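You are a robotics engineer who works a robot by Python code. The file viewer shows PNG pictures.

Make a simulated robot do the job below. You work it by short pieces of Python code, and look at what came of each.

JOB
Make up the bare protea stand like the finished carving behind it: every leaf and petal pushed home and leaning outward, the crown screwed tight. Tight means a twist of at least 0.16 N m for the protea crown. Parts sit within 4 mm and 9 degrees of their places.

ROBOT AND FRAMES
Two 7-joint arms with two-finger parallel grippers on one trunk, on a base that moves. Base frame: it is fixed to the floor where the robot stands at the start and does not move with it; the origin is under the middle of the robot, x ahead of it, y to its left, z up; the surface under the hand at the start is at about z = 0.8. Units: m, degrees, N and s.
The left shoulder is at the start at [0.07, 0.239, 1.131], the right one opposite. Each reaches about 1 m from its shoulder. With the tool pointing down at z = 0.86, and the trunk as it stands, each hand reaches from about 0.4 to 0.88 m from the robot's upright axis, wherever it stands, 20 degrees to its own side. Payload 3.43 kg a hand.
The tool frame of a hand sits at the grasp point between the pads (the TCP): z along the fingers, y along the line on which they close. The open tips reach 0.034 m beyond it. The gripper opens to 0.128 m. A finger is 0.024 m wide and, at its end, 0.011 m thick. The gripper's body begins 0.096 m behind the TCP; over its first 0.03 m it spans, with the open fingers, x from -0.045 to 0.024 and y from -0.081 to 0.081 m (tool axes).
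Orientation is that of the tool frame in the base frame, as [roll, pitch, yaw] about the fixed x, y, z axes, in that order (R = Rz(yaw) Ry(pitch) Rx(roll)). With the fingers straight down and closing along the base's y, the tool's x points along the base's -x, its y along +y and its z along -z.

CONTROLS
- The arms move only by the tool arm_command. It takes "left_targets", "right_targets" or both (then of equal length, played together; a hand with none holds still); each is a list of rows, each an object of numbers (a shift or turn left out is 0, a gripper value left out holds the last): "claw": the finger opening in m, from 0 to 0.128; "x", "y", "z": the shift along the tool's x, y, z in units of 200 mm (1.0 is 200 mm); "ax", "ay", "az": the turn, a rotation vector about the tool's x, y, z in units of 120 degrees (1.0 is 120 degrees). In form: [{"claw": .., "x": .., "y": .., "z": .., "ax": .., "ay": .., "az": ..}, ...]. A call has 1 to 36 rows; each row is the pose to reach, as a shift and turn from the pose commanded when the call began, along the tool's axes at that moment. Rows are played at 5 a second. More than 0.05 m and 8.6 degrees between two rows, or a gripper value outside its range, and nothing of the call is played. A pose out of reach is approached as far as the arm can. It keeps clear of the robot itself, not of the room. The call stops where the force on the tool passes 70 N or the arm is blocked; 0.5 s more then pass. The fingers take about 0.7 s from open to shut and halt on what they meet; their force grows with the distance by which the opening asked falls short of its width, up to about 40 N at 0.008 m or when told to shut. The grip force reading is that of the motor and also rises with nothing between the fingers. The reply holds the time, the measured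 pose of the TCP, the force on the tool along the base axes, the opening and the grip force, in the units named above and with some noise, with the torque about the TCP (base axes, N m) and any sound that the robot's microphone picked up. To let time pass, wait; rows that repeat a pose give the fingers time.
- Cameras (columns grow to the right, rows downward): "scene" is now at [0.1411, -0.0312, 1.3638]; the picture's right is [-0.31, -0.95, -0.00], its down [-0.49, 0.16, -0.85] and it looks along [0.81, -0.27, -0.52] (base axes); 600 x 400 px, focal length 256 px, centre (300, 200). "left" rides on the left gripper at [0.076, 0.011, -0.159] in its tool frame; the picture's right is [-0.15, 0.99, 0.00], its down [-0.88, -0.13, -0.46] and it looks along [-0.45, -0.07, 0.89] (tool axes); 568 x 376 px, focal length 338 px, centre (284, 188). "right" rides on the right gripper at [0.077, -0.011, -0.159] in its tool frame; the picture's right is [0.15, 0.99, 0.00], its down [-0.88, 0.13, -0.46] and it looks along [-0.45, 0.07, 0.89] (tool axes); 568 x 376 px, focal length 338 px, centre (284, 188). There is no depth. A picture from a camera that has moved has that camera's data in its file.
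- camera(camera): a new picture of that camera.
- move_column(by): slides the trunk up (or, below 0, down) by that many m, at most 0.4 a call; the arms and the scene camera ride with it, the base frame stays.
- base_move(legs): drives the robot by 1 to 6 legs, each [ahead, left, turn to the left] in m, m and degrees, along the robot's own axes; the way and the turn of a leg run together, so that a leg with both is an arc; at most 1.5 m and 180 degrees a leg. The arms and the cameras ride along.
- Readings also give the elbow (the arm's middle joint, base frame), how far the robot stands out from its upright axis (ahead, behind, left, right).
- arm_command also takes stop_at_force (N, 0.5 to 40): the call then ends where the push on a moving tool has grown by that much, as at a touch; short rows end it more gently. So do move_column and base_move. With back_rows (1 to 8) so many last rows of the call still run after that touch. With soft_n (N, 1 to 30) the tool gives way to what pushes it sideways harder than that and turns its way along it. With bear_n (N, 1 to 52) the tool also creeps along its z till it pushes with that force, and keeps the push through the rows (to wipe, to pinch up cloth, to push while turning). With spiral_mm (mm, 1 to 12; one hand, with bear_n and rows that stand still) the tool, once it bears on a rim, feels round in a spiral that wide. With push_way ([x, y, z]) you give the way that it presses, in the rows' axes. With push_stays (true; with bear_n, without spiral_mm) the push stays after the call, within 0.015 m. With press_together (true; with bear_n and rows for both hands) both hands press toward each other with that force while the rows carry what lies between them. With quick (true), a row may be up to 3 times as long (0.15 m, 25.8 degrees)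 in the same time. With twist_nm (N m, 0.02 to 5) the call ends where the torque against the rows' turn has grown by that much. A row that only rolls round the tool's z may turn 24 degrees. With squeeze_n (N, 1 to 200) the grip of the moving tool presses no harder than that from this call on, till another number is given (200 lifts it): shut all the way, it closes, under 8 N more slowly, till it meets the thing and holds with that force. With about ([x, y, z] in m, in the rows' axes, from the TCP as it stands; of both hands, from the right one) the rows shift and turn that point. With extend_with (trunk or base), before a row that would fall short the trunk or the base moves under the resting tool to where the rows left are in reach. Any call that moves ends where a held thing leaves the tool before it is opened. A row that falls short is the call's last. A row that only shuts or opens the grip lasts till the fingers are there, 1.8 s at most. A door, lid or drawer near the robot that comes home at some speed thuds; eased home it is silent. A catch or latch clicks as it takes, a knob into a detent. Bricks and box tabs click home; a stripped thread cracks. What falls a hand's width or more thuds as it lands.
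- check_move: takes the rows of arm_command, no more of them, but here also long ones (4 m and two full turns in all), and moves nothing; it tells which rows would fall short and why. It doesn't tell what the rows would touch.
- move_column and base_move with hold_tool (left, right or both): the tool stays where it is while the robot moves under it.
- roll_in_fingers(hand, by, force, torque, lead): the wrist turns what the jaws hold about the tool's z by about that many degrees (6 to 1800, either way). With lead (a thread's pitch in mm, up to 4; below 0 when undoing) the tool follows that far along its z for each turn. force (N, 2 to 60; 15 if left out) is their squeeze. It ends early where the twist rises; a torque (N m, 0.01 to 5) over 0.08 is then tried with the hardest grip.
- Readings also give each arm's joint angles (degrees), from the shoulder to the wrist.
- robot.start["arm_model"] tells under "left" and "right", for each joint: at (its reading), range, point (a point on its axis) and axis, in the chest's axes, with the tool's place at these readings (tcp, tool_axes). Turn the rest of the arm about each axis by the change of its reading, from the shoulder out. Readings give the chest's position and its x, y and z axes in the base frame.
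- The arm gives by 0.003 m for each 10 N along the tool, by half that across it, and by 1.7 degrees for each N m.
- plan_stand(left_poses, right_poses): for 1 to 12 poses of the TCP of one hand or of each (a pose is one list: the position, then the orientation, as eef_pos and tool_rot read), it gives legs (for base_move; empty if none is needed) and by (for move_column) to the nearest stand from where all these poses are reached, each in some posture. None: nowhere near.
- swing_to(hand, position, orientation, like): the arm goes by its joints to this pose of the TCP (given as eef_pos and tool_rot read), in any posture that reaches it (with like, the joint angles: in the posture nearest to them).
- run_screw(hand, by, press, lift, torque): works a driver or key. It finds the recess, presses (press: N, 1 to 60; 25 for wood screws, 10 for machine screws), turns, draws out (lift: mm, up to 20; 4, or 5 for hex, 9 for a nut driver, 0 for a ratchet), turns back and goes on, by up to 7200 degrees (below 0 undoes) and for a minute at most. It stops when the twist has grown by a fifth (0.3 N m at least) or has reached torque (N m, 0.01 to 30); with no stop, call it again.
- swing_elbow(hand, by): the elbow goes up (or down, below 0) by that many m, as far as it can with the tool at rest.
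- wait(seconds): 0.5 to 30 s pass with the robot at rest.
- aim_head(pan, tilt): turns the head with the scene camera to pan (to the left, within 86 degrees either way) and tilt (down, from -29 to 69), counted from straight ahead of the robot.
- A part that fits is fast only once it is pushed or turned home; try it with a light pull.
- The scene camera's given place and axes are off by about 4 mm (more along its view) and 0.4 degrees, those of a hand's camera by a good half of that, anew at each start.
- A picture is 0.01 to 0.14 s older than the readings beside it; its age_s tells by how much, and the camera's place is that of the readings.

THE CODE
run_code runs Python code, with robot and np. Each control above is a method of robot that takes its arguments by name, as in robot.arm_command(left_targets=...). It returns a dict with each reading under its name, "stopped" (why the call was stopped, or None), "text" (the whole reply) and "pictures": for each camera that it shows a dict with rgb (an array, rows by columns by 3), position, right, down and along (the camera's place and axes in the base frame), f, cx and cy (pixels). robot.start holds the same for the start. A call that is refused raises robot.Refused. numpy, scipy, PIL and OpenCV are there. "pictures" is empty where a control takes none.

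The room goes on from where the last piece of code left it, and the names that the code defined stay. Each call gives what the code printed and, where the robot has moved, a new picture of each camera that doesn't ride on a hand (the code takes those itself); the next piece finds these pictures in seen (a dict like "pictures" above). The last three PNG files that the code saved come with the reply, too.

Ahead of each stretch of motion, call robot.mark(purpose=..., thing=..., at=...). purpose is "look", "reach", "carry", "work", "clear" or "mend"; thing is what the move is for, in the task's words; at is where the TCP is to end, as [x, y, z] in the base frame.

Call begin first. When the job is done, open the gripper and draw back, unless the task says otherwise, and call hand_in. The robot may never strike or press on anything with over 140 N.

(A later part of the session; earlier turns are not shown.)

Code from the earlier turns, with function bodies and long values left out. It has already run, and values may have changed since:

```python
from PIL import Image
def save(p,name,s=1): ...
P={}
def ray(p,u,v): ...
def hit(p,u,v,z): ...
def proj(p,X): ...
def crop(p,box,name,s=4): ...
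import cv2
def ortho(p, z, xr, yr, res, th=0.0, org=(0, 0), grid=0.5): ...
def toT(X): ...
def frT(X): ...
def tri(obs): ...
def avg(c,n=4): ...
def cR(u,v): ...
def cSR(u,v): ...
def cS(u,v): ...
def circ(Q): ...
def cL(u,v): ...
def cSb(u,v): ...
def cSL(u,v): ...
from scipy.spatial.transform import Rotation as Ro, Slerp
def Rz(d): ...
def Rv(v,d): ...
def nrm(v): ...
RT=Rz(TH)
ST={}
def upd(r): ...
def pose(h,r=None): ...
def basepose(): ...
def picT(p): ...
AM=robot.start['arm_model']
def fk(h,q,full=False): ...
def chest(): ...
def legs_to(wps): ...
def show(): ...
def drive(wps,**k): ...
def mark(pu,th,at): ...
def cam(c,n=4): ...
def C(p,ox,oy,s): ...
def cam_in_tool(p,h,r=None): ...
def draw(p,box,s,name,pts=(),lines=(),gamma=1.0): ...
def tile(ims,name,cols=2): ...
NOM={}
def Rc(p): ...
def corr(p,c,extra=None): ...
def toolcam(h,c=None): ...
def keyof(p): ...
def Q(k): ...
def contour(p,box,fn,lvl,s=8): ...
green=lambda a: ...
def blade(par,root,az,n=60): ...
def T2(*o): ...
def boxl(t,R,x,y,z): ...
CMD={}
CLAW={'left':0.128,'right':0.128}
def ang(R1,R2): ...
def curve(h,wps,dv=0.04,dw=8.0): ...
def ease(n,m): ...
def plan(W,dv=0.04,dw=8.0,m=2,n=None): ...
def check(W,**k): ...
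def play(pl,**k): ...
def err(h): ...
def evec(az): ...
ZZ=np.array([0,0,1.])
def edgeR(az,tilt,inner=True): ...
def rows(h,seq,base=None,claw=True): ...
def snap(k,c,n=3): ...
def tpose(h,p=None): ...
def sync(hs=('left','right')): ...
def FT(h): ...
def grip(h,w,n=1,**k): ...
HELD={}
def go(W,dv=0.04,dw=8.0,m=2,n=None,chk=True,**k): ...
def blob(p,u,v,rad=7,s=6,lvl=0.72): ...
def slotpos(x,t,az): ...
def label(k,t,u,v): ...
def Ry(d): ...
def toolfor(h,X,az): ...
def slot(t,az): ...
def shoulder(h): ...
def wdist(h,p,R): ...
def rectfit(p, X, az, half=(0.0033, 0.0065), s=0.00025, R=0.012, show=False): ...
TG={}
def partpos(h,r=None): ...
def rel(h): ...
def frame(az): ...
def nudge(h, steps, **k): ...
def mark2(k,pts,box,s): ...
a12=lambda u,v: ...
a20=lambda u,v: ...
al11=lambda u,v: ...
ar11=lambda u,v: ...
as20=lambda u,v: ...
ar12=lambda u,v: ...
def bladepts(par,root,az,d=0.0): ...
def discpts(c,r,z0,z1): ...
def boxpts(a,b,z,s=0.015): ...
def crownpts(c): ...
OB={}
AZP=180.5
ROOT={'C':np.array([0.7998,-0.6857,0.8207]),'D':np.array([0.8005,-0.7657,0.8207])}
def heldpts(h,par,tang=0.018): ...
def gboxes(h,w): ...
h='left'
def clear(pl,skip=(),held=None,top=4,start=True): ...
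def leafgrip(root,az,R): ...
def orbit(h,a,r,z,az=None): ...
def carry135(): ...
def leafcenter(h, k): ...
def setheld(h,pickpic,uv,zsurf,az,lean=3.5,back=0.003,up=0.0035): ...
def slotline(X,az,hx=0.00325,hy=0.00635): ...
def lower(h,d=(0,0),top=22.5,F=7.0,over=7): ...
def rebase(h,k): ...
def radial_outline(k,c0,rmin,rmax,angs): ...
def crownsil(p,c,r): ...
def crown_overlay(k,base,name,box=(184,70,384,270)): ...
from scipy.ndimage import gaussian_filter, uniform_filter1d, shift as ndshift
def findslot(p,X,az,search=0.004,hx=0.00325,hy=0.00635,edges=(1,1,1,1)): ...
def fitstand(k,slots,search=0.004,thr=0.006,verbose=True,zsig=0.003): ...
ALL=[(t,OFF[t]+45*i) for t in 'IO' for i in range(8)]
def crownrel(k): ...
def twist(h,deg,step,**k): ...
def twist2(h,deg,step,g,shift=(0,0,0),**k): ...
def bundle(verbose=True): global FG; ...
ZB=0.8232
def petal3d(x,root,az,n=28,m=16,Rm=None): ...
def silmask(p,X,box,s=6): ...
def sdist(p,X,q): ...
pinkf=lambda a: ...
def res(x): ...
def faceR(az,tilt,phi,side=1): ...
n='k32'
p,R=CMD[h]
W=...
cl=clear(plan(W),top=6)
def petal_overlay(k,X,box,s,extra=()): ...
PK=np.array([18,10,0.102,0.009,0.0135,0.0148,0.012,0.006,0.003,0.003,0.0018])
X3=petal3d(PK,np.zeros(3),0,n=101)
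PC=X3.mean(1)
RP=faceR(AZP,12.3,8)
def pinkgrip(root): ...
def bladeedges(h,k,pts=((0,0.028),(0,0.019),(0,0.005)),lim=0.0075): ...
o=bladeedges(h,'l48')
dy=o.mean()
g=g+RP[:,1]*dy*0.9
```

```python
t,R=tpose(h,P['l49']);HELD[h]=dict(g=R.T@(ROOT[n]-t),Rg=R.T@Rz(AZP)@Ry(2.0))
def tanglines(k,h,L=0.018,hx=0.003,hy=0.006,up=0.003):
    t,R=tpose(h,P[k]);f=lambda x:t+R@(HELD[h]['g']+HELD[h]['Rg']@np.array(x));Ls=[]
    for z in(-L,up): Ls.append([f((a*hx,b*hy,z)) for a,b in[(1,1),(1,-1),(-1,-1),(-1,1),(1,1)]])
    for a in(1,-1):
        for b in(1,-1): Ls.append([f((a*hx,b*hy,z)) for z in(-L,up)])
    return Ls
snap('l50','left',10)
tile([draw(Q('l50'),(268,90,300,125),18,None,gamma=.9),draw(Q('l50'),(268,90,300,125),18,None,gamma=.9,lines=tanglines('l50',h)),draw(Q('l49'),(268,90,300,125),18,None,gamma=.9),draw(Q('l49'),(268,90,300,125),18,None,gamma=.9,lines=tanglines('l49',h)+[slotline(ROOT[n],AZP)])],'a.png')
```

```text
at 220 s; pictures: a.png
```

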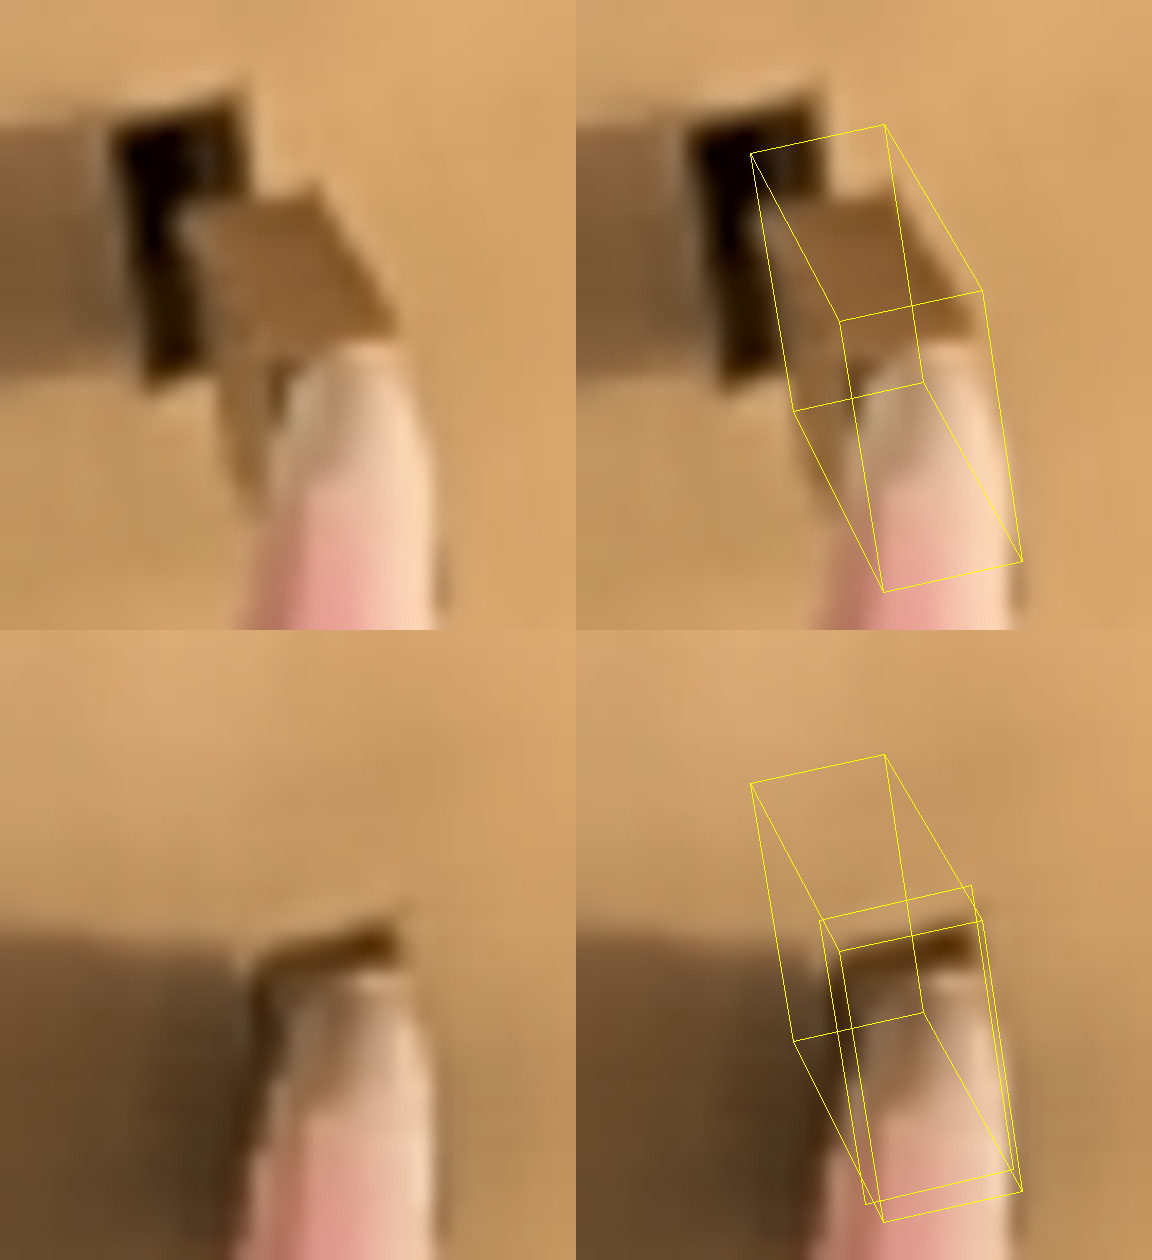

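```python
from scipy.ndimage import map_coordinates
def fittang(h,k,search=0.003,L=0.016,up=0.003,side=1,w=(1,1,0.6,0.7)):
    # shifts the held part along the tool's x and y so that the tang's edges lie on the picture's edges
    t=toolcam(h);im=np.log(P[k]['rgb'].astype(float)+15);g,Rg=HELD[h]['g'],HELD[h]['Rg'];hx,hy=0.003,0.006
    b=1 if (Rg[:,1]@t['position'])>0 else -1
    a=1 if (Rg[:,0]@(t['position']-g))>0 else -1     # the broad face that the camera sees
    E=[((hx,b*hy,-L),(-hx,b*hy,-L)),((-a*hx,b*hy,-L),(-a*hx,b*hy,up)),((a*hx,b*hy,-L),(a*hx,-b*hy*0.6,-L)),((hx,b*hy,up),(-hx,b*hy,up))]
    ds=np.arange(-search,search+1e-9,0.0001);S=np.zeros((len(ds),len(ds)));DX,DY=np.meshgrid(ds,ds,indexing='ij')
    u0=proj(t,g);J=np.c_[proj(t,g+[1e-3,0,0])-u0,proj(t,g+[0,1e-3,0])-u0]/1e-3;SH=np.stack([DX,DY],-1)@J.T
    for (A,B),wi in zip(E,w):
        q=proj(t,g+np.linspace(A,B,14)[2:-2]@Rg.T);d=nrm(q[-1]-q[0]);nn=np.array([-d[1],d[0]]);uv=q[None,None]+SH[:,:,None]-0.5
        D=[(map_coordinates(im[...,c],[uv[...,1]+nn[1]*.7,uv[...,0]+nn[0]*.7],order=1)-map_coordinates(im[...,c],[uv[...,1]-nn[1]*.7,uv[...,0]-nn[0]*.7],order=1)) for c in range(3)]
        S+=wi*np.sqrt(np.linalg.norm(D,axis=0)).mean(-1)
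    S=gaussian_filter(S,1.5)-0.1*(DX**2+DY**2)/search**2;i,j=np.unravel_index(np.argmax(S),S.shape)
    return np.array([ds[i],ds[j],0]),S[i,j]
d,sc=fittang(h,'l50');print(d*1000,sc);HELD[h]['g']=HELD[h]['g']+d;HELD[h]['Rg']=R.T@Rz(AZP)@Ry(1.7);print(HELD[h])
def tangface(k,h,L=0.016): 
    t,R=tpose(h,P[k]);Rg=HELD[h]['Rg'];b=1 if (Rg[:,1]@NOM[h][0])>0 else -1
    return [[t+R@(HELD[h]['g']+Rg@np.array([a*0.003,b*0.006,z])) for a,z in[(1,-L),(-1,-L),(-1,0.003),(1,0.003),(1,-L)]]]
draw(Q('l50'),(268,90,300,125),18,'a.png',lines=tangface('l50',h))
del OB[n]
def heldp(h,par): 
    pts=np.vstack([petal3d(par,np.zeros(3),0,n=14,m=8,Rm=Ry(-1.7)).reshape(-1,3),[[x,y,z] for x in(-.003,.003) for y in(-.006,.006) for z in(-0.018,-0.009)]]);return HELD[h]['g']+pts@HELD[h]['Rg'].T
def pinkcarry(al,hover=0.025):
    X,az=slot('I',al);az=az if az<360 else az-360;e=evec(az);p,R=CMD[h];daz=az-AZP
    pe,Re=toolfor(h,X+ZZ*hover,az);far=np.sin(np.radians(az))>-0.5
    ztop=(1.168 if INST and far else 1.118 if far else 1.10)
    src=partpos(h,CMD[h]);top=np.r_[X[:2]+e[:2]*0.004,min(ztop,X[2]+0.15)]
    m1=np.r_[src[:2]+0.12*(top[:2]-src[:2]),1.0];m2=np.r_[src[:2]+0.55*(top[:2]-src[:2]),ztop]
    return [toolfor(h,np.r_[src[:2],ZB+0.05],AZP),toolfor(h,m1,AZP+0.3*daz),toolfor(h,m2,AZP+0.72*daz),toolfor(h,top,az),(pe,Re)]
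INST=[]
al=157.5;W={h:pinkcarry(al)};cl=clear(plan(W),held={h:heldp(h,PK)},skip=['board'],top=5);print(cl);check(W);
```

```text
[-1.7 -0.5  0. ] 2.959277748708181
{'g': array([0.0102, 0.0018, 0.0915]), 'Rg': array([[-0.0293, -0.9905, -0.1347],
       [-0.9829,  0.0041,  0.184 ],
       [-0.1817,  0.1378, -0.9737]])}
[(7, 'l', 'stand', 'part', 17), (9, 'l', 'crownS', 'part', 17), (39, 'l', 'k31', 'part', 0), (65, 'l', 'k22', 'part', 3), (76, 'l', 'k23', 'part', 4)]
17 every row is in reach
at 220 s; pictures: scene, a.png
```

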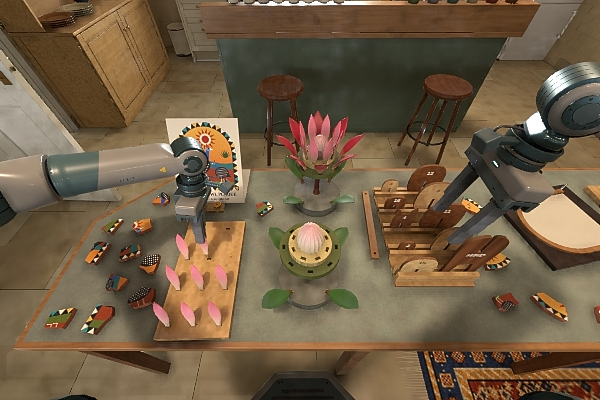

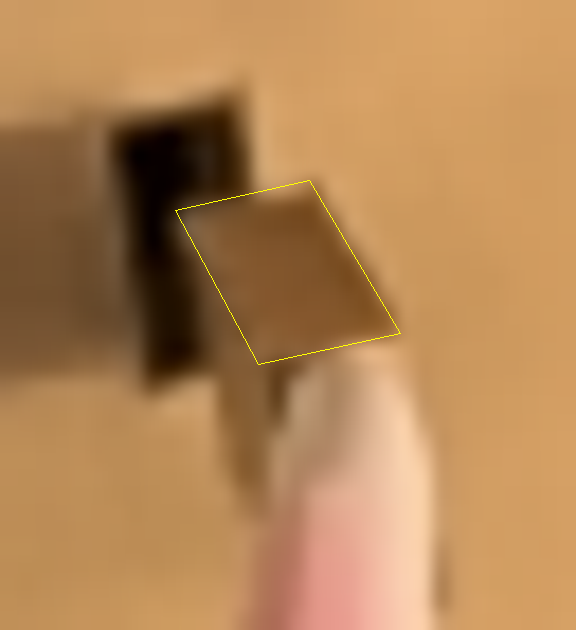

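```python
def bias(h,ks): return np.mean([tpose(h,P[k])[0]-P[k]['cmd'][h][0] for k in ks]+[P[k]['meas'][h][0]-P[k]['cmd'][h][0] for k in ks],0)
print([( (tpose(h,P[k])[0]-P[k]['cmd'][h][0])*1000,(P[k]['meas'][h][0]-P[k]['cmd'][h][0])*1000) for k in['l48','l49','l50']])
bz=bias(h,['l48','l49','l50']);g0=RP.T@(ROOT[n]-(g+bz));print(g0)
HELD[h]['g']=g0;d,sc=fittang(h,'l50');HELD[h]['g']=g0+d;print(d*1000,sc)
W={h:pinkcarry(al)};go(W)
def hovercheck(k,t_,al,tang=True,name='a.png',slots=None):
    snap(k,h,6)
    if tang:
        d,sc=fittang(h,k,search=0.002);print('tang shift',(d*1000).round(1),round(sc,2))
        if np.linalg.norm(d)<0.0016 or tang=='force': HELD[h]['g']=HELD[h]['g']+d*(1 if tang=='force' else 0.5)
    S_,det=fitstand(k,slots or [s for s in ALL if s not in INST],thr=0.015,search=0.0045)
    X=slotpos(S_,t_,al);az=al+S_[2];TG[h]=(X,az);t,R=tpose(h,P[k]);M=frame(az)
    Rp=R@HELD[h]['Rg'];bot=partpos(h,(t,R))-Rp[:,2]*0.017;d=M@(X-bot)*1000
    print('slot - tang foot (rad,tan,up)',d.round(2),'part rot',(M@np.degrees(Ro.from_matrix(Rp@Rz(az).T).as_rotvec())).round(1))
    u,v=proj(Q(k),bot).astype(int);Ls=[slotline(slotpos(S_,a,b),b+S_[2]) for a,b in ALL if (a,b) not in INST]
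    tile([draw(Q(k),(u-22,v-20,u+22,v+24),13,None,gamma=.8,lines=tangface(k,h)+[slotline(X,az)]),draw(Q(k),(u-110,max(0,v-100),u+110,max(0,v-100)+220),2.6,None,lines=Ls)],name)
    return d
d=hovercheck('l51','I',al)
```

```text
[(array([-1.3003, -1.3855, -0.113 ]), array([-1.5537, -2.3339, -2.5662])), (array([-1.407 , -1.8037,  0.4801]), array([-1.0243, -0.1131, -1.2592])), (array([-0.5423, -0.7374, -0.6516]), array([ 0.2007,  0.0582, -0.8592]))]
[0.0111 0.0021 0.0902]
[-0.6 -0.2  0. ] 2.9881908563302364
["left joints allow a turn about the tool's z of: [150.0, -230.0]"]
tang shift [-0.1  0.1  0. ] 2.19
l51 dxyz mm [-0.84 -0.9   0.04] dyaw -0.03 n 9 / 9 rms 0.23
slot - tang foot (rad,tan,up) [ 1.51 -0.08 -9.96] part rot [ 0.  -0.   0.1]
at 224 s; pictures: scene, a.png
```

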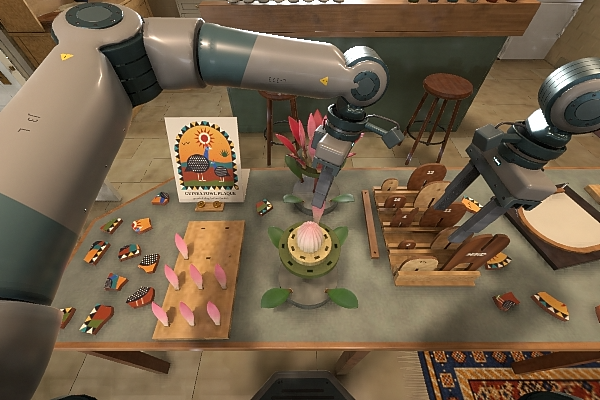

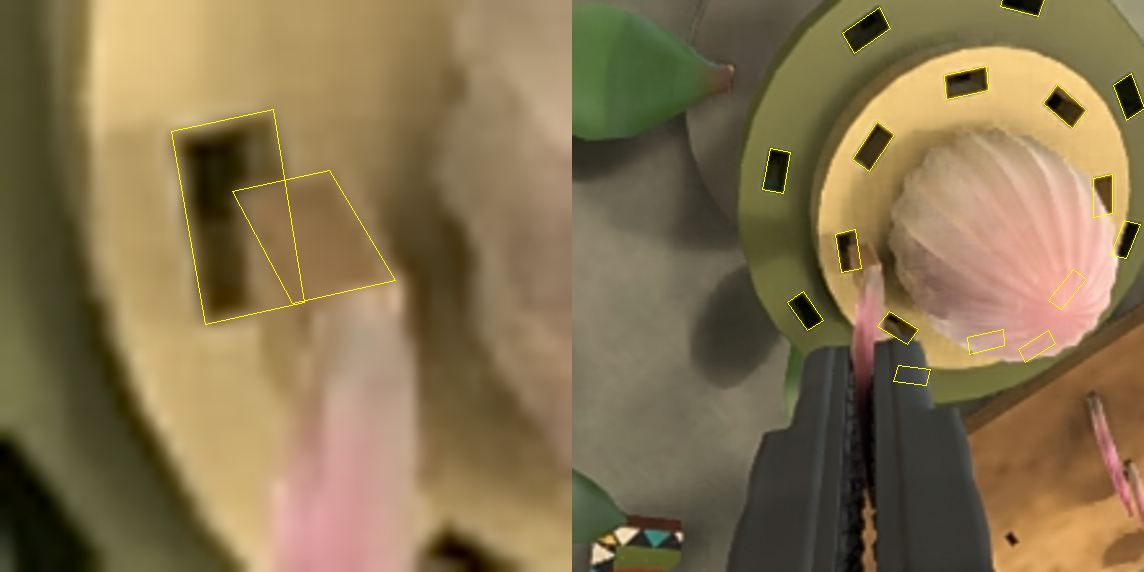

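```python
def insert(d,F=7.0):
    gap=-d[2];mark('work',THING,toolfor(h,*TG[h])[0])
    zs=np.r_[np.linspace(0,gap-2.0,max(2,int(np.ceil((gap-2)/3.0))+1))[1:],gap+np.array([-0.8,0.5,1.8,3.2,5.5,8.5,11.5,14,15.5,16.8,18,19.2,20.4,21.6,22.8,24])]
    p0=partpos(h,CMD[h])[2];r=nudge(h,[(d[0],d[1],-z) for z in zs],stop_at_force=F)
    import re;m=re.search(r'row (\d+)',r['stopped'] or '');depth=zs[int(m.group(1))-1]-gap if m else None
    rest=(partpos(h,CMD[h])[2]-TG[h][0][2])*1000
    print('stop at commanded foot depth',depth,'root above surface',round(rest,1),'F',(frame(TG[h][1])@FT(h)[0]).round(1));return rest
THING='pink petal'
def quiet(r): pass
rest=insert(d)
snap('l52',h,4)
u,v=proj(Q('l52'),TG[h][0]).astype(int);tile([draw(Q('l52'),(u-22,v-24,u+22,v+20),13,None,gamma=.8,lines=tangface('l52',h)),draw(Q('l52'),(u-22,v-24,u+22,v+20),13,None,gamma=.8)],'a.png')
```

```text
STOPPED stopped in row 15 (left hand): the force on the tool changed by as much as was asked; the commanded pose now lies on the row's line, as far along as the tool got
["left joints allow a turn about the tool's z of: [150.0, -220.0]", "stopped in row 15 (left hand): the force on the tool changed by as much as was asked; the commanded pose now lies on the row's line, as far along as the tool got"]
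stop at commanded foot depth 19.2 root above surface 1.4 F [ 0.4 -2.5  0. ]
at 228 s; pictures: scene, a.png
```

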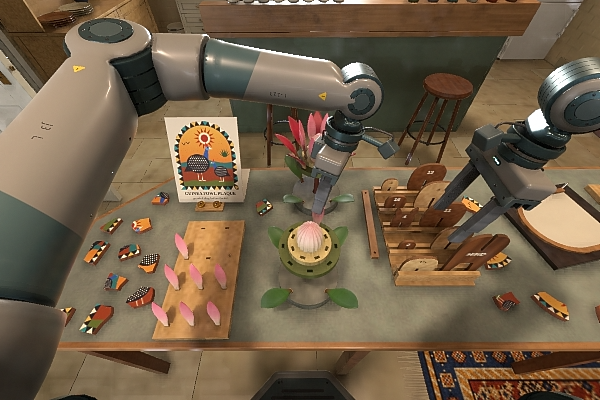

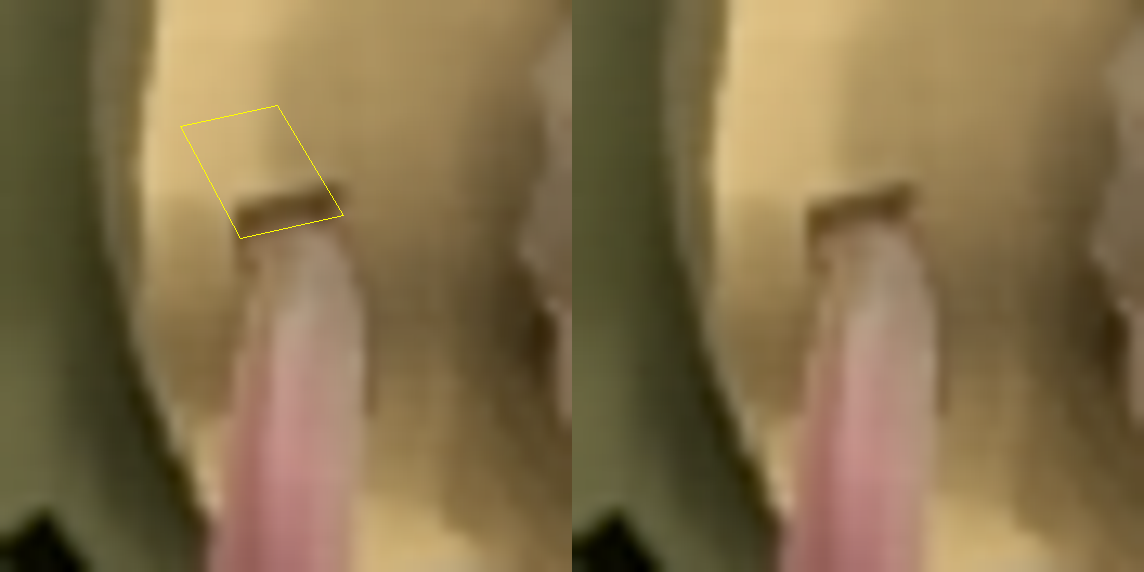

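```python
GREF={'pink':(HELD[h]['g'].copy(),HELD[h]['Rg'].copy(),'l49')}
_play=play
import io,contextlib
def play(pl,**k):
    b=io.StringIO()
    with contextlib.redirect_stdout(b): r=_play(pl,**k)
    ex=[l for l in r['text'].split('\n') if not l.startswith(('time','left_','right_','trunk tr','robot x','stands','chest','head pan','left joints allow','right joints allow'))]
    if ex: print([e[:110] for e in ex])
    return r
def tmatch(kref,k,uv,r=(9,9),s=8,m=8):
    def patch(kk,mm):
        b=(int(uv[0])-r[0]-mm,int(uv[1])-r[1]-mm,int(uv[0])+r[0]+mm,int(uv[1])+r[1]+mm)
        a=np.array(Image.fromarray(P[kk]['rgb']).crop(b).resize(((b[2]-b[0])*s,(b[3]-b[1])*s),Image.BICUBIC)).astype(np.float32);a=np.log(a+15)
        return a-cv2.GaussianBlur(a,(0,0),2.5*s)
    T=patch(kref,m)[m*s:-m*s,m*s:-m*s];Rr=cv2.matchTemplate(patch(k,m),T,cv2.TM_CCOEFF_NORMED);_,mx,_,loc=cv2.minMaxLoc(Rr)
    return np.array(loc)/s-m,mx
def release(h,w=0.018):
    mark('clear',THING,CMD[h][0]-CMD[h][1][:,2]*0.06);grip(h,w,squeeze_n=200)
def tocam_shift(h,g,duv):
    t=toolcam(h);u0=proj(t,g);J=np.c_[proj(t,g+[1e-3,0,0])-u0,proj(t,g+[0,1e-3,0])-u0]/1e-3;return np.r_[np.linalg.solve(J,duv),0]
CNT=[52]
def key(h): CNT[0]+=1;return h[0]+str(CNT[0])
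def pinkfetch(n,alprev,al):
    X,az=TG[h];OB['I%d'%alprev]=petal3d(PK,X,az,n=20,m=8).reshape(-1,3);INST.append(('I',alprev))
    p,R=CMD[h];g=pinkgrip(ROOT[n])+PBIAS;az=az if az<360 else az-360;daz=AZP-az
    up=p-R[:,2]*0.062;far=np.sin(np.radians(az))>-0.5
    mid=np.r_[0.5*(up[:2]+g[:2]),1.185 if far else 1.13]
    W={h:[(up,R,0.018)]+([(np.r_[up[:2]+0.12*(g[:2]-up[:2]),1.19],faceR(az+0.15*daz,12.3,8),0.02)] if far else [])+[(mid,faceR(az+0.6*daz,12.3,8),0.022),(g-RP[:,2]*0.075,RP,0.022),(g,RP,0.022)]}
    c0=CLAW[h];CLAW[h]=0.018;cl=clear(plan(W),top=4);CLAW[h]=c0;print(cl);assert all(c[0]>=4 or c[2] in(n,'I%d'%alprev) for c in cl)
    release(h);mark('reach',THING,g);go(W)
    k1=key(h);snap(k1,h,4);o=bladeedges(h,k1);dy=o.mean();print('blade',(o*1000).round(1).tolist());assert abs(dy)<0.004 and np.ptp(o.mean(1))<0.0012
    g=g+RP[:,1]*dy*0.9;PBIAS[:]+=RP[:,1]*dy*0.3
    play({h:[(g,RP,0.014)]});grip(h,0.0,squeeze_n=30);print('w',ST[h+'_grip_width'],FT(h)[0].round(1));assert ST[h+'_grip_width']>0.002
    k2=key(h);snap(k2,h,4);gr,Rg,kr=GREF['pink'];duv,sc=tmatch(kr,k2,(285,111));gz=(RP.T@(ROOT[n]-(g+bias(h,[k1,k2]))))[2]
    t=toolcam(h);o_,d_=ray(t,*(proj(t,gr)+duv));gz=0.5*(gz+gr[2]) if abs(gz-gr[2])<0.001 else gz;HELD[h]=dict(g=o_+d_*(gz-o_[2])/d_[2],Rg=Rg.copy());print('match',duv,round(sc,2),HELD[h]['g'])
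    del OB[n]
    W={h:[(g+ZZ*0.024,RP)]+pinkcarry(al)};W[h][1]=(g+ZZ*0.06,RP)
    cl=clear(plan(W),held={h:heldp(h,PK)},skip=['board'],top=4);print(cl);assert cl[0][0]>=4
    mark('carry',THING,W[h][-1][0]);go(W,m=3)
    return k1,k2
PBIAS=RP[:,1]*0.0012+np.array([-0.0004,0.001,0])
k1,k2=pinkfetch('k31',157.5,112.5)
d=hovercheck(key(h),'I',112.5)
tile([draw(Q(k),(254,80,314,220),4,None,gamma=.8) for k in[k1,k2]],'b.png',2)
```

```text
[(3, 'l', 'I157', 'tip-', 0), (7, 'l', 'k31', 'tip+', 18), (17, 'l', 'crownS', 'tip+', 0), (51, 'l', 'board', 'tip-', 19)]
blade [[-0.6, 4.7], [-0.4, 4.6], [0.1, 4.2]]
w 0.004 [ 1.5  0.2 -0.4]
match [ 0.25 -1.  ] 0.91 [0.0105 0.0022 0.0926]
[(7, 'l', 'stand', 'part', 22), (9, 'l', 'crownS', 'part', 22), (18, 'l', 'I157', 'part', 22), (64, 'l', 'k21', 'part', 4)]
tang shift [ 2.  -1.9  0. ] 2.57
l55 dxyz mm [-1.05  0.78  0.65] dyaw 0.04 n 8 / 8 rms 0.16
slot - tang foot (rad,tan,up) [ 0.87  0.81 -7.95] part rot [ 0.2  0.  -0.2]
at 241 s; pictures: scene, a.png, b.png
```

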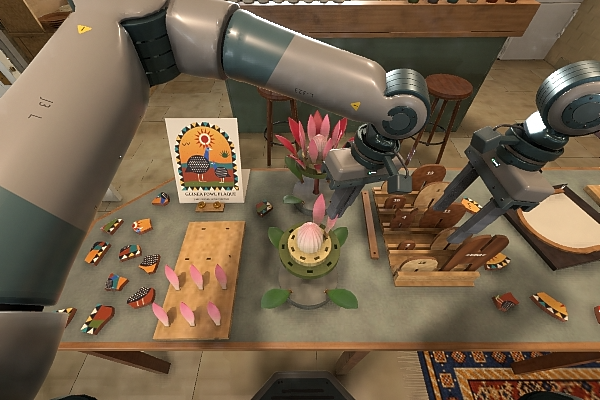

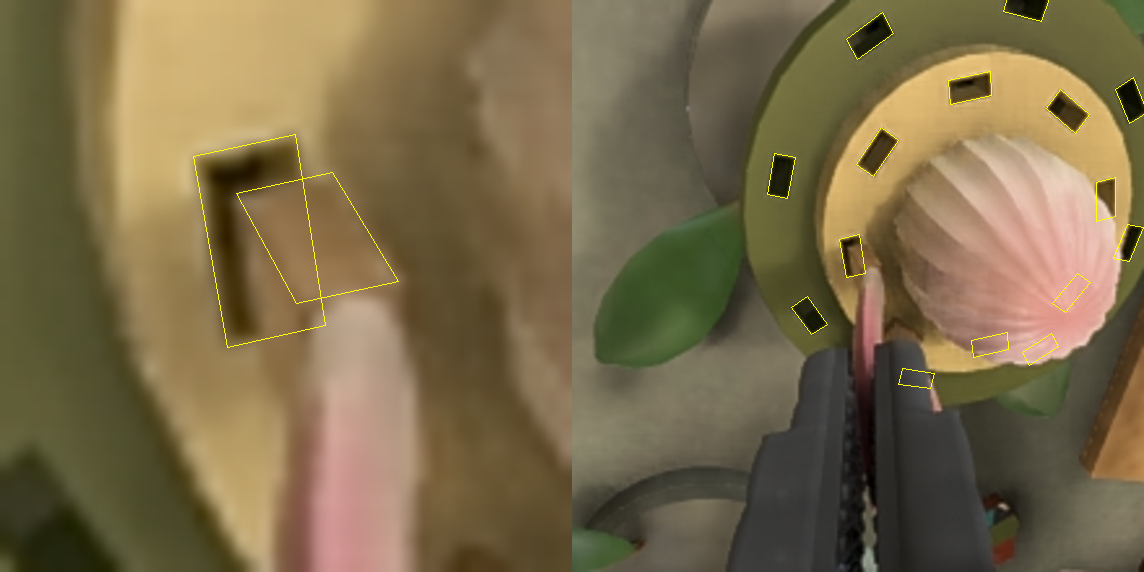

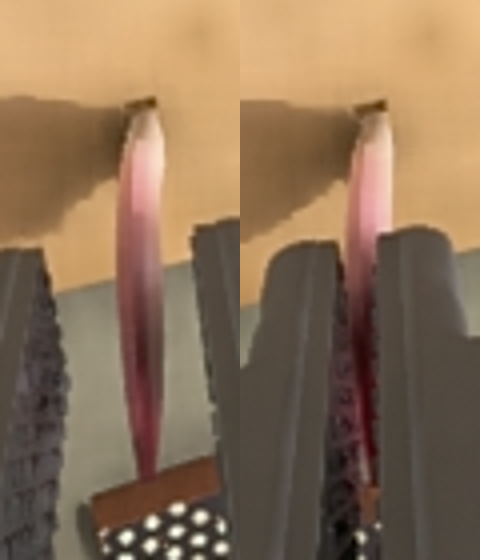

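```python
def seatpic(name='c.png'):
    k=key(h);snap(k,h,3);u,v=proj(Q(k),partpos(h,tpose(h,P[k]))).astype(int);return draw(Q(k),(u-22,v-24,u+22,v+20),8,name,gamma=.8)
rest=insert(d);seatpic('c.png');assert rest<3.5
k1,k2=pinkfetch('k23',112.5,67.5)
_ft=fittang
d=hovercheck(key(h),'I',67.5)
```

```text
['stopped in row 16 (left hand): the force on the tool changed by as much as was asked; the commanded pose now l']
stop at commanded foot depth 21.6 root above surface -0.7 F [-0.2 -0.8  0.2]
[(4, 'l', 'I112', 'tip-', 0), (7, 'l', 'k23', 'tip+', 17), (17, 'l', 'I157', 'tip+', 0), (18, 'l', 'crownS', 'tip+', 0)]
blade [[-1.8, 3.6], [-1.4, 3.5], [-0.7, 3.3]]
w 0.0047 [ 0.2 -0.   0.9]
match [-0.375  1.125] 0.86 [0.0096 0.0016 0.0901]
[(8, 'l', 'stand', 'part', 22), (9, 'l', 'crownS', 'part', 22), (18, 'l', 'I112', 'part', 22), (37, 'l', 'k22', 'part', 0)]
tang shift [ 0.6 -1.5  0. ] 2.37
l59 dxyz mm [-1.94 -0.2   1.35] dyaw 0.05 n 9 / 9 rms 0.19
slot - tang foot (rad,tan,up) [ 0.48  2.61 -7.52] part rot [ 0.3  0.  -0.3]
at 256 s; pictures: scene, c.png, a.png
```

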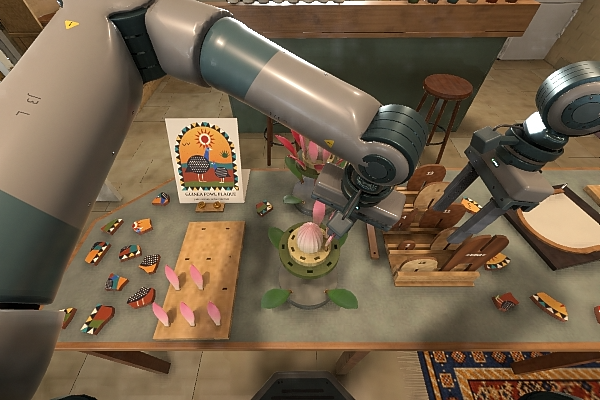

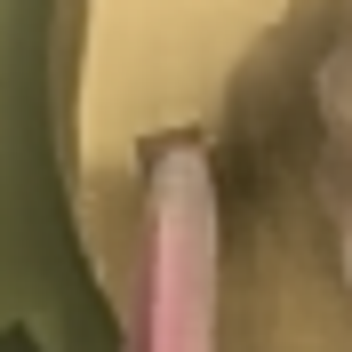

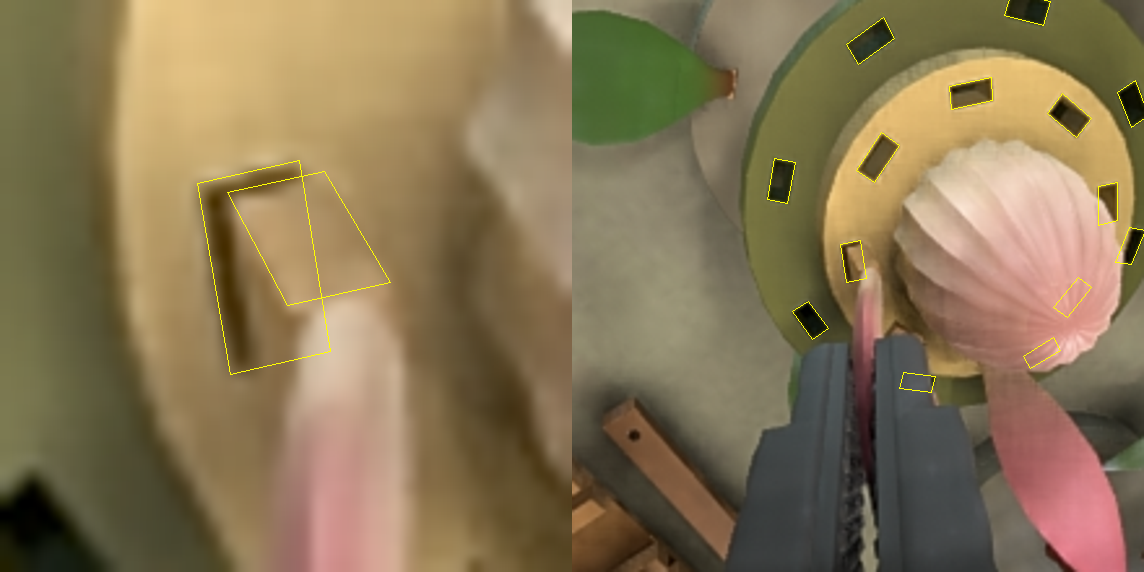

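```python
d=d+[0.2,-0.6,0];GREF['pink'][0][0]-=0.0004
rest=insert(d);seatpic('c.png');assert rest<3.5
k1,k2=pinkfetch('k22',67.5,22.5)
d=hovercheck(key(h),'I',22.5,tang=False);print(ST['left_joint angles'])
```

```text
['stopped in row 17 (left hand): the force on the tool changed by as much as was asked; the commanded pose now l']
stop at commanded foot depth 22.800000000000004 root above surface -1.6 F [ 0.6 -0.3  0.9]
[(4, 'l', 'I67', 'tip-', 0), (7, 'l', 'k22', 'tip+', 21), (15, 'l', 'crownS', 'tip+', 0), (17, 'l', 'I112', 'tip+', 0)]
blade [[-3.6, 2.0], [-3.3, 2.0], [-2.5, 1.9]]
w 0.0041 [ 0.5  0.7 -0.1]
match [0.125 3.125] 0.82 [0.0076 0.0017 0.0904]
[(8, 'l', 'stand', 'part', 27), (9, 'l', 'crownS', 'part', 27), (18, 'l', 'I67', 'part', 27), (35, 'l', 'k21', 'part', 0)]
l63 dxyz mm [0.17 0.14 0.3 ] dyaw -0.04 n 8 / 8 rms 0.22
slot - tang foot (rad,tan,up) [ 0.09 -0.94 -7.25] part rot [ 0.1 -0.  -0.2]
[106.1, 8.0, -99.0, 134.4, -96.0, 78.7, -122.0]
at 273 s; pictures: scene, c.png, a.png
```

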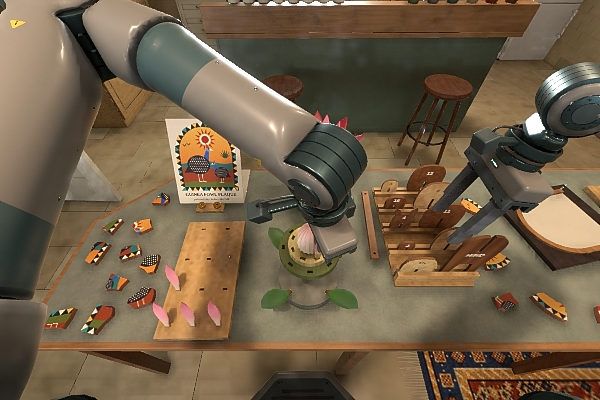

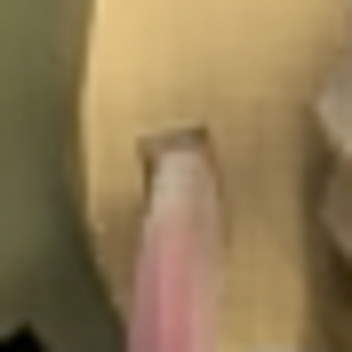

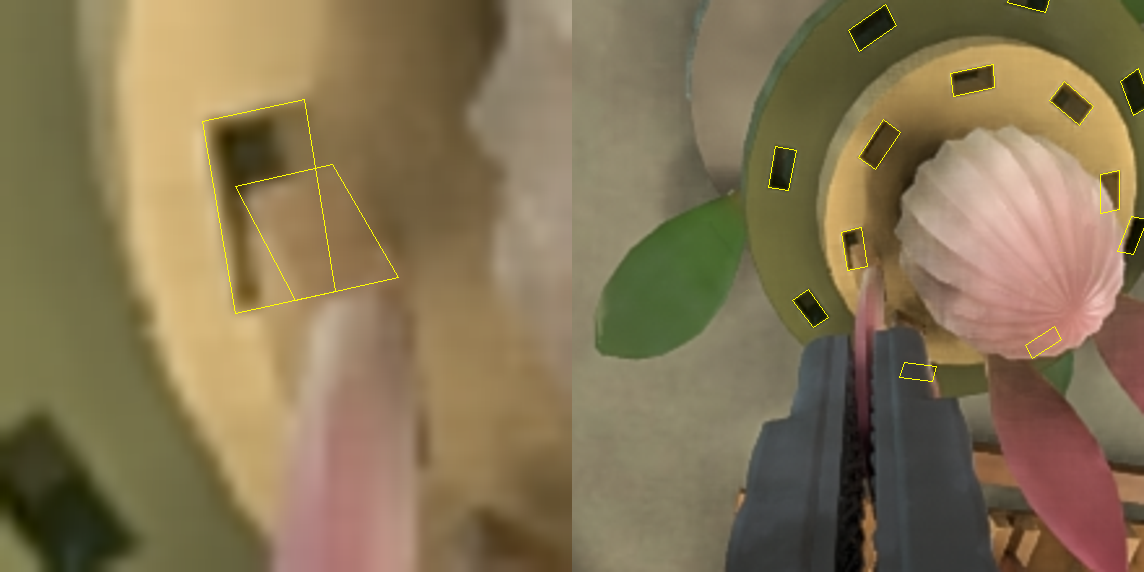

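```python
d=d+[0.2,-0.4,0];GREF['pink'][0][0]-=0.0002
rest=insert(d);seatpic('c.png');assert rest<3.5
for al in(-22.5,-67.5):
    X,az=slot('I',al);print(al,[round(wdist(h,*toolfor(h,X+ZZ*z,az)),3) for z in(0,0.025,0.08,0.15)])
X,az=slot('I',-22.5);check({h:[toolfor(h,X+ZZ*0.15,az),toolfor(h,X,az)]});
```

```text
['stopped in row 16 (left hand): the force on the tool changed by as much as was asked; the commanded pose now l']
stop at commanded foot depth 21.6 root above surface -0.8 F [-1.5  0.3  0.2]
-22.5 [np.float64(0.343), np.float64(0.344), np.float64(0.352), np.float64(0.374)]
-67.5 [np.float64(0.395), np.float64(0.396), np.float64(0.403), np.float64(0.423)]
12 left hand would fall short: row 8, 9, 10, 11, 12 (row 8: joint 6, 7 at its end (1 is at the shoulder); short by 0.025 m and 3.0 degrees; another posture of the arm reaches the last pose; with extend_with the robot looks for a place from which the rows are in reach)
at 277 s; pictures: scene, c.png
```

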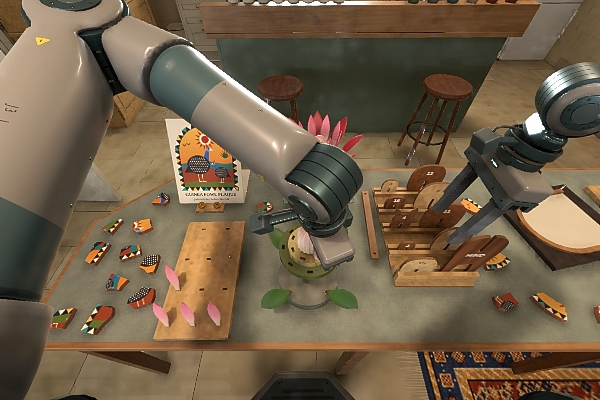

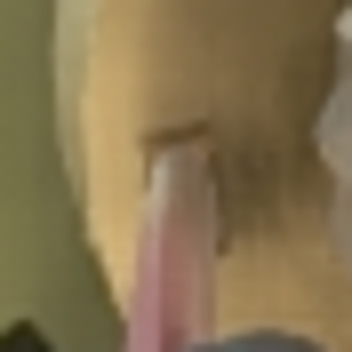

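```python
def fkq(h,q):
    m=AM[h];R=np.eye(3);t=np.zeros(3);pts=[];axs=[]
    for i in range(7):
        pt=np.array(m['point'][i]);ax=nrm(m['axis'][i]);pts.append(R@pt+t);axs.append(R@ax)
        th=np.radians(q[i]-m['at'][i]);K=np.array([[0,-ax[2],ax[1]],[ax[2],0,-ax[0]],[-ax[1],ax[0],0]]);Ri=np.eye(3)+np.sin(th)*K+(1-np.cos(th))*K@K
        t=R@(pt-Ri@pt)+t;R=R@Ri
    return R@np.array(m['tcp'])+t,R@np.array(m['tool_axes']).T,np.array(pts),np.array(axs)
def chestat(base=None,dz=0):
    c,R=chest()
    if base is None: return c+ZZ*dz,R
    return np.r_[np.array(base[:2])+evec(base[2])[:2]*0.005,c[2]+dz],Rz(base[2])
def ikstep(h,q,p,R,null=0,it=12):
    q=np.array(q,float)
    for i in range(it):
        t,Rt,pts,ax=fkq(h,q);J=np.vstack([np.cross(ax,t-pts).T,0.3*ax.T]);e=np.r_[p-t,0.3*Ro.from_matrix(R@Rt.T).as_rotvec()]
        dq=J.T@np.linalg.solve(J@J.T+1e-5*np.eye(6),e);dq*=min(1,0.3/(np.abs(dq).max()+1e-9))
        if i==0 and null:
            nv=np.linalg.svd(J)[2][-1];sw=nrm(pts[5]-pts[1]);ve=(np.cross(ax[:3],pts[3]-pts[:3]).T@nv[:3]);dq+=nv*np.sign(ve@np.cross(sw,pts[3]-pts[1]))*null
        q+=np.degrees(dq)
        if i>0 and np.linalg.norm(e)<1e-5: break
    return q,np.linalg.norm(e)
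def follow(h,seq,q=None,base=None,dz=0):
    c,Rc_=chestat(base,dz);q=ST[h+'_joint angles'] if q is None else q;o=[]
    for s in seq: q,e=ikstep(h,q,Rc_.T@(s[0]-c),Rc_.T@s[1]);o.append(q)
    return np.array(o),e
def sweep(h,q,p,R,base=None,dz=0,n=10,st=0.15):
    c,Rc_=chestat(base,dz);rg=np.array(AM[h]['range']);out=[]
    for sg in(-1,1):
        qq=q
        for i in range(n):
            qq,e=ikstep(h,qq,Rc_.T@(p-c),Rc_.T@R,null=sg*st if (i or sg>0) else 0);el=c+Rc_@fkq(h,qq)[2][3]
            out.append((sg*(i+(sg>0)),qq.round(0).astype(int).tolist(),el.round(2).tolist(),int(np.minimum(qq-rg[:,0],rg[:,1]-qq).min())))
    for o in sorted(out): print(o)
pl=plan({h:[toolfor(h,X+ZZ*0.15,az),toolfor(h,X,az)]});qs,e=follow(h,pl[h]);print(ST['left_joint angles'],qs[-1],e);sweep(h,qs[-1],*toolfor(h,X,az),n=8,st=0.2)
```

```text
[103.5, 7.3, -101.4, 134.8, -99.9, 78.6, -120.5] [  97.5854   21.9171  -97.7821  138.4954 -100.2919   74.2662 -175.7233] 1.3636469351801572e-07
(-7, [56, 12, -55, 138, -108, 123, -188], [0.98, -0.74, 1.11], -15)
(-6, [61, 15, -60, 138, -106, 116, -185], [0.96, -0.76, 1.15], -13)
(-5, [67, 18, -66, 138, -105, 109, -183], [0.95, -0.78, 1.18], -11)
(-4, [73, 20, -72, 138, -103, 102, -181], [0.94, -0.79, 1.22], -9)
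(-3, [79, 21, -78, 138, -102, 95, -180], [0.94, -0.8, 1.26], -7)
(-2, [85, 22, -85, 138, -101, 88, -178], [0.93, -0.81, 1.3], -6)
(-1, [91, 22, -91, 138, -101, 81, -177], [0.93, -0.81, 1.34], -5)
(0, [98, 22, -98, 138, -100, 74, -176], [0.93, -0.81, 1.38], -3)
(1, [104, 21, -104, 138, -100, 67, -174], [0.94, -0.8, 1.43], -2)
(2, [110, 19, -110, 138, -100, 60, -173], [0.95, -0.79, 1.46], -1)
(3, [116, 17, -116, 138, -100, 53, -172], [0.96, -0.77, 1.5], 0)
(4, [121, 14, -122, 138, -100, 46, -170], [0.97, -0.75, 1.54], 2)
(5, [126, 10, -128, 138, -101, 38, -168], [0.98, -0.73, 1.57], 4)
(6, [131, 6, -133, 138, -102, 31, -165], [1.0, -0.7, 1.6], 5)
(7, [135, 2, -137, 138, -105, 23, -161], [1.02, -0.67, 1.62], 5)
(8, [139, -2, -141, 138, -109, 17, -156], [1.04, -0.64, 1.64], 5)
at 277 s; pictures: none, as the robot has not moved
```

```python
b0=basepose()
for base,dz in[((1.415,-0.438,180),0.1),((1.415,-0.56,180),0),((1.40,-0.62,180),0),((1.40,-0.62,180),0.08)]:
    q0,e=follow(h,[CMD[h]]*4,base=base,dz=dz);q0=q0[-1];o=[]
    for al in(-22.5,292.5):
        X,az=slot('I',al);seq=[toolfor(h,X,a) for a in np.linspace(22,az,20)];qs,e=follow(h,seq,q=q0,base=base,dz=dz);o.append(qs[-1].round(0))
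    print(base,dz,o)
print(robot.plan_stand(left_poses=[list(RT@p)+list(Ro.from_matrix(RT@R).as_euler('xyz',degrees=True)) for p,R in[toolfor(h,*slot('I',-22.5))]])['text'])
```

```text
(1.415, -0.438, 180) 0.1 [array([ 100.,   15., -121.,  135., -117.,   57., -167.]), array([  78.,   30.,  -94.,  126., -102.,   75.,  117.])]
(1.415, -0.56, 180) 0 [array([ 101.,    4., -100.,  124.,  -97.,   69., -172.]), array([ 115.,    6., -117.,  118.,  -75.,   45.,  121.])]
(1.4, -0.62, 180) 0 [array([ 101.,   -5.,  -99.,  117.,  -97.,   70., -170.]), array([ 117.,   -2., -117.,  112.,  -71.,   43.,  123.])]
(1.4, -0.62, 180) 0.08 [array([  97.,   -7., -109.,  116., -105.,   64., -167.]), array([  88.,    3., -101.,  111.,  -96.,   67.,  130.])]
legs: []
by: 0.0
at 277 s; pictures: scene
```

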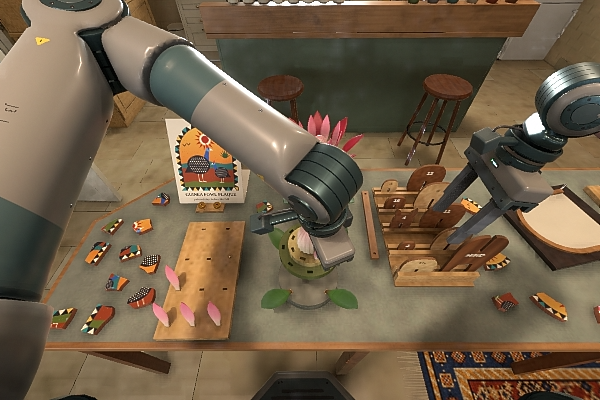

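```python
X,az=slot('I',-22.5)
for phi in(2,0,-3):
    Rp=faceR(AZP,12.3,phi);gp=Rz(AZP)@PC[68]-Rp[:,2]*0.019;Rg=Rp.T@Rz(AZP)@Ry(1.7);gg=-Rp.T@gp
    f=lambda X,az:((X-(Rz(az)@Rg.T)@gg),Rz(az)@Rg.T)
    W={h:[f(X+ZZ*0.14,az),f(X-ZZ*0.006,az)]};print(phi,follow(h,plan(W)[h])[0][-1].round(0),end=' ');check(W)
    Hs=HELD[h];HELD[h]=dict(g=gg,Rg=Rg);OB['I22']=petal3d(PK,*slot('I',22.5),n=20,m=8).reshape(-1,3);print(clear({h:[(*f(X+ZZ*z,az),0.018) for z in np.arange(0,0.15,0.01)]},start=False));HELD[h]=Hs
```

```text
2 [ 100.   17. -100.  138. -100.   78. -171.] 12 left hand would fall short: row 9, 10 (row 9: joint 6, 7 at its end (1 is at the shoulder); short by 0.039 m and 0.0 degrees; another posture of the arm reaches the last pose; with extend_with the robot looks for a place from which the rows are in reach)
[(18, 'l', 'I22', 'tip+', 0), (18, 'l', 'crownS', 'tip+', 0), (49, 'l', 'I67', 'tip+', 0), (56, 'l', 'stand', 'tip-', 0)]
0 [ 101.   15. -101.  137. -100.   79. -170.] 12 left hand would fall short: row 9 (row 9: joint 6, 7 at its end (1 is at the shoulder); short by 0.008 m and 0.0 degrees; another posture of the arm reaches the last pose; with extend_with the robot looks for a place from which the rows are in reach)
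[(18, 'l', 'I22', 'tip+', 0), (18, 'l', 'crownS', 'tip+', 0), (49, 'l', 'I67', 'tip+', 0), (56, 'l', 'stand', 'tip-', 0)]
-3 [ 102.   13. -102.  137.  -99.   80. -168.] 12 every row is in reach
[(18, 'l', 'crownS', 'tip+', 0), (19, 'l', 'I22', 'tip+', 0), (50, 'l', 'I67', 'tip+', 0), (55, 'l', 'stand', 'tip-', 0)]
at 277 s; pictures: scene
```

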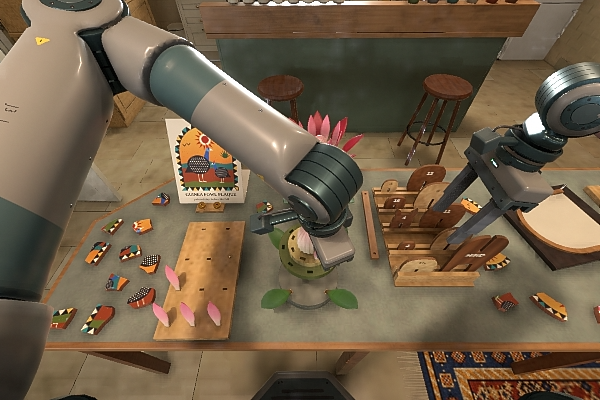

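```python
def tmatch(kref,k,uv,r=(9,9),s=8,m=8,off=(0,0)):
    off=np.round(off).astype(int)
    def patch(kk,mm,o):
        b=(int(uv[0])+o[0]-r[0]-mm,int(uv[1])+o[1]-r[1]-mm,int(uv[0])+o[0]+r[0]+mm,int(uv[1])+o[1]+r[1]+mm)
        a=np.array(Image.fromarray(P[kk]['rgb']).crop(b).resize(((b[2]-b[0])*s,(b[3]-b[1])*s),Image.BICUBIC)).astype(np.float32);a=np.log(a+15)
        return a-cv2.GaussianBlur(a,(0,0),2.5*s)
    T=patch(kref,m,(0,0))[m*s:-m*s,m*s:-m*s];Rr=cv2.matchTemplate(patch(k,m,off),T,cv2.TM_CCOEFF_NORMED);_,mx,_,loc=cv2.minMaxLoc(Rr)
    return np.array(loc)/s-m+off,mx
def pinkgrab(n,g,Rp,al):
    k1=key(h);snap(k1,h,4);o=bladeedges(h,k1);dy=o.mean();print('blade',(o*1000).round(1).tolist());assert abs(dy)<0.004 and np.ptp(o.mean(1))<0.0015
    g=g+Rp[:,1]*dy*0.9;PBIAS[:]+=Rp[:,1]*dy*0.3
    play({h:[(g,Rp,0.014)]});grip(h,0.0,squeeze_n=30);print('w',ST[h+'_grip_width'],FT(h)[0].round(1));assert ST[h+'_grip_width']>0.002
    k2=key(h);snap(k2,h,4);gr,Rg,kr=GREF['pink'];t=toolcam(h);g0=Rp.T@(ROOT[n]-(g+bias(h,[k1,k2])));Rn=Rp.T@RP@Rg
    f=np.array([0,-0.006,0.003]);uvr=proj(t,gr+Rg@f)
    duv,sc=tmatch(kr,k2,(285,111),off=proj(t,g0+Rn@f)-uvr);gz=g0[2]
    o_,d_=ray(t,*(uvr+duv));gg=o_+d_*(gz+(Rn@f)[2]-o_[2])/d_[2]-Rn@f;HELD[h]=dict(g=gg,Rg=Rn);print('match',duv,round(sc,2),gg,g0)
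    del OB[n]
    W={h:[(g+ZZ*0.024,Rp)]+pinkcarry(al)};W[h][1]=(g+ZZ*0.06,Rp)
    cl=clear(plan(W),held={h:heldp(h,PK)},skip=['board'],top=4);print(cl);assert cl[0][0]>=4
    mark('carry',THING,W[h][-1][0]);go(W,m=3)
    return k1,k2
def pinkcarry(al,hover=0.025):
    X,az=slot('I',al);e=evec(az);daz=az-AZP
    pe,Re=toolfor(h,X+ZZ*hover,az);src=partpos(h,CMD[h])
    top=np.r_[X[:2]+e[:2]*0.022,X[2]+0.085];m1=np.r_[src[:2]+0.12*(top[:2]-src[:2]),0.98];m2=np.r_[src[:2]+0.6*(top[:2]-src[:2]),1.09]
    return [toolfor(h,np.r_[src[:2],ZB+0.05],AZP),toolfor(h,m1,AZP+0.3*daz),toolfor(h,m2,AZP+0.75*daz),toolfor(h,top,az),toolfor(h,X+ZZ*(hover+0.018)+e*0.004,az),(pe,Re)]
X,az=TG[h];OB['I22']=petal3d(PK,X,az,n=20,m=8).reshape(-1,3);INST.append(('I',22.5))
release(h);p,R=CMD[h];go({h:[(p-R[:,2]*0.06,R)]},dv=0.03,m=1)
n='k13';Rp=faceR(AZP,12.3,3);g=ROOT[n]+Rz(AZP)@PC[68]-Rp[:,2]*0.019+PBIAS
mark('reach',THING,g)
upd(robot.move_column(by=0.1));sync();p,R=CMD[h];print(p,ST['chest position'])
W={h:[(np.array([1.055,-0.57,1.15]),faceR(100,12.3,5),0.022),(g-Rp[:,2]*0.075,Rp,0.022),(g,Rp,0.022)]}
cl=clear(plan(W));print(cl);assert cl[0][0]>=5;go(W)
k1,k2=pinkgrab(n,g,Rp,-22.5)
d=hovercheck(key(h),'I',-22.5,tang=False);print(ST['left_joint angles'])
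```

```text
[ 1.0418 -0.4062  1.2641] [1.1407, -0.9317, 1.4336]
[(8, 'l', 'k13', 'tip+', 24), (40, 'l', 'k12', 'tip+', 24), (51, 'l', 'board', 'tip-', 24), (81, 'l', 'stand', 'cam', 24)]
blade [[-5.6, 1.8], [-5.3, 1.8], [-4.5, 1.1]]
w 0.0041 [-1.  -0.5  0.2]
match [ 0.875 10.   ] 0.88 [0.0018 0.0015 0.0905] [0.003  0.0024 0.0905]
[(8, 'l', 'stand', 'part', 31), (9, 'l', 'crownS', 'part', 31), (17, 'l', 'I22', 'part', 31), (36, 'l', 'k12', 'part', 0)]
Traceback (most recent call last):
  File "code94", line 35, in <module>
    k1,k2=pinkgrab(n,g,Rp,-22.5)
          ~~~~~~~~^^^^^^^^^^^^^^
  File "code94", line 21, in pinkgrab
    mark('carry',THING,W[h][-1][0]);go(W,m=3)
                                    ~~^^^^^^^
  File "code29", line 8, in go
    if 'every row is in reach' not in t: raise RuntimeError(t)
                                         ^^^^^^^^^^^^^^^^^^^^^
RuntimeError: left hand would fall short: row 13, 14, 15, 16, 17, 18, 19, 20, 21, 22, 23, 24, 25, 26, 27, 28 (row 13: joint 4 at its end (1 is at the shoulder); short by 0.012 m and 7.0 degrees; another posture of the arm reaches the last pose; with extend_with the robot looks for a place from which the rows are in reach)
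at 288 s; pictures: scene
```

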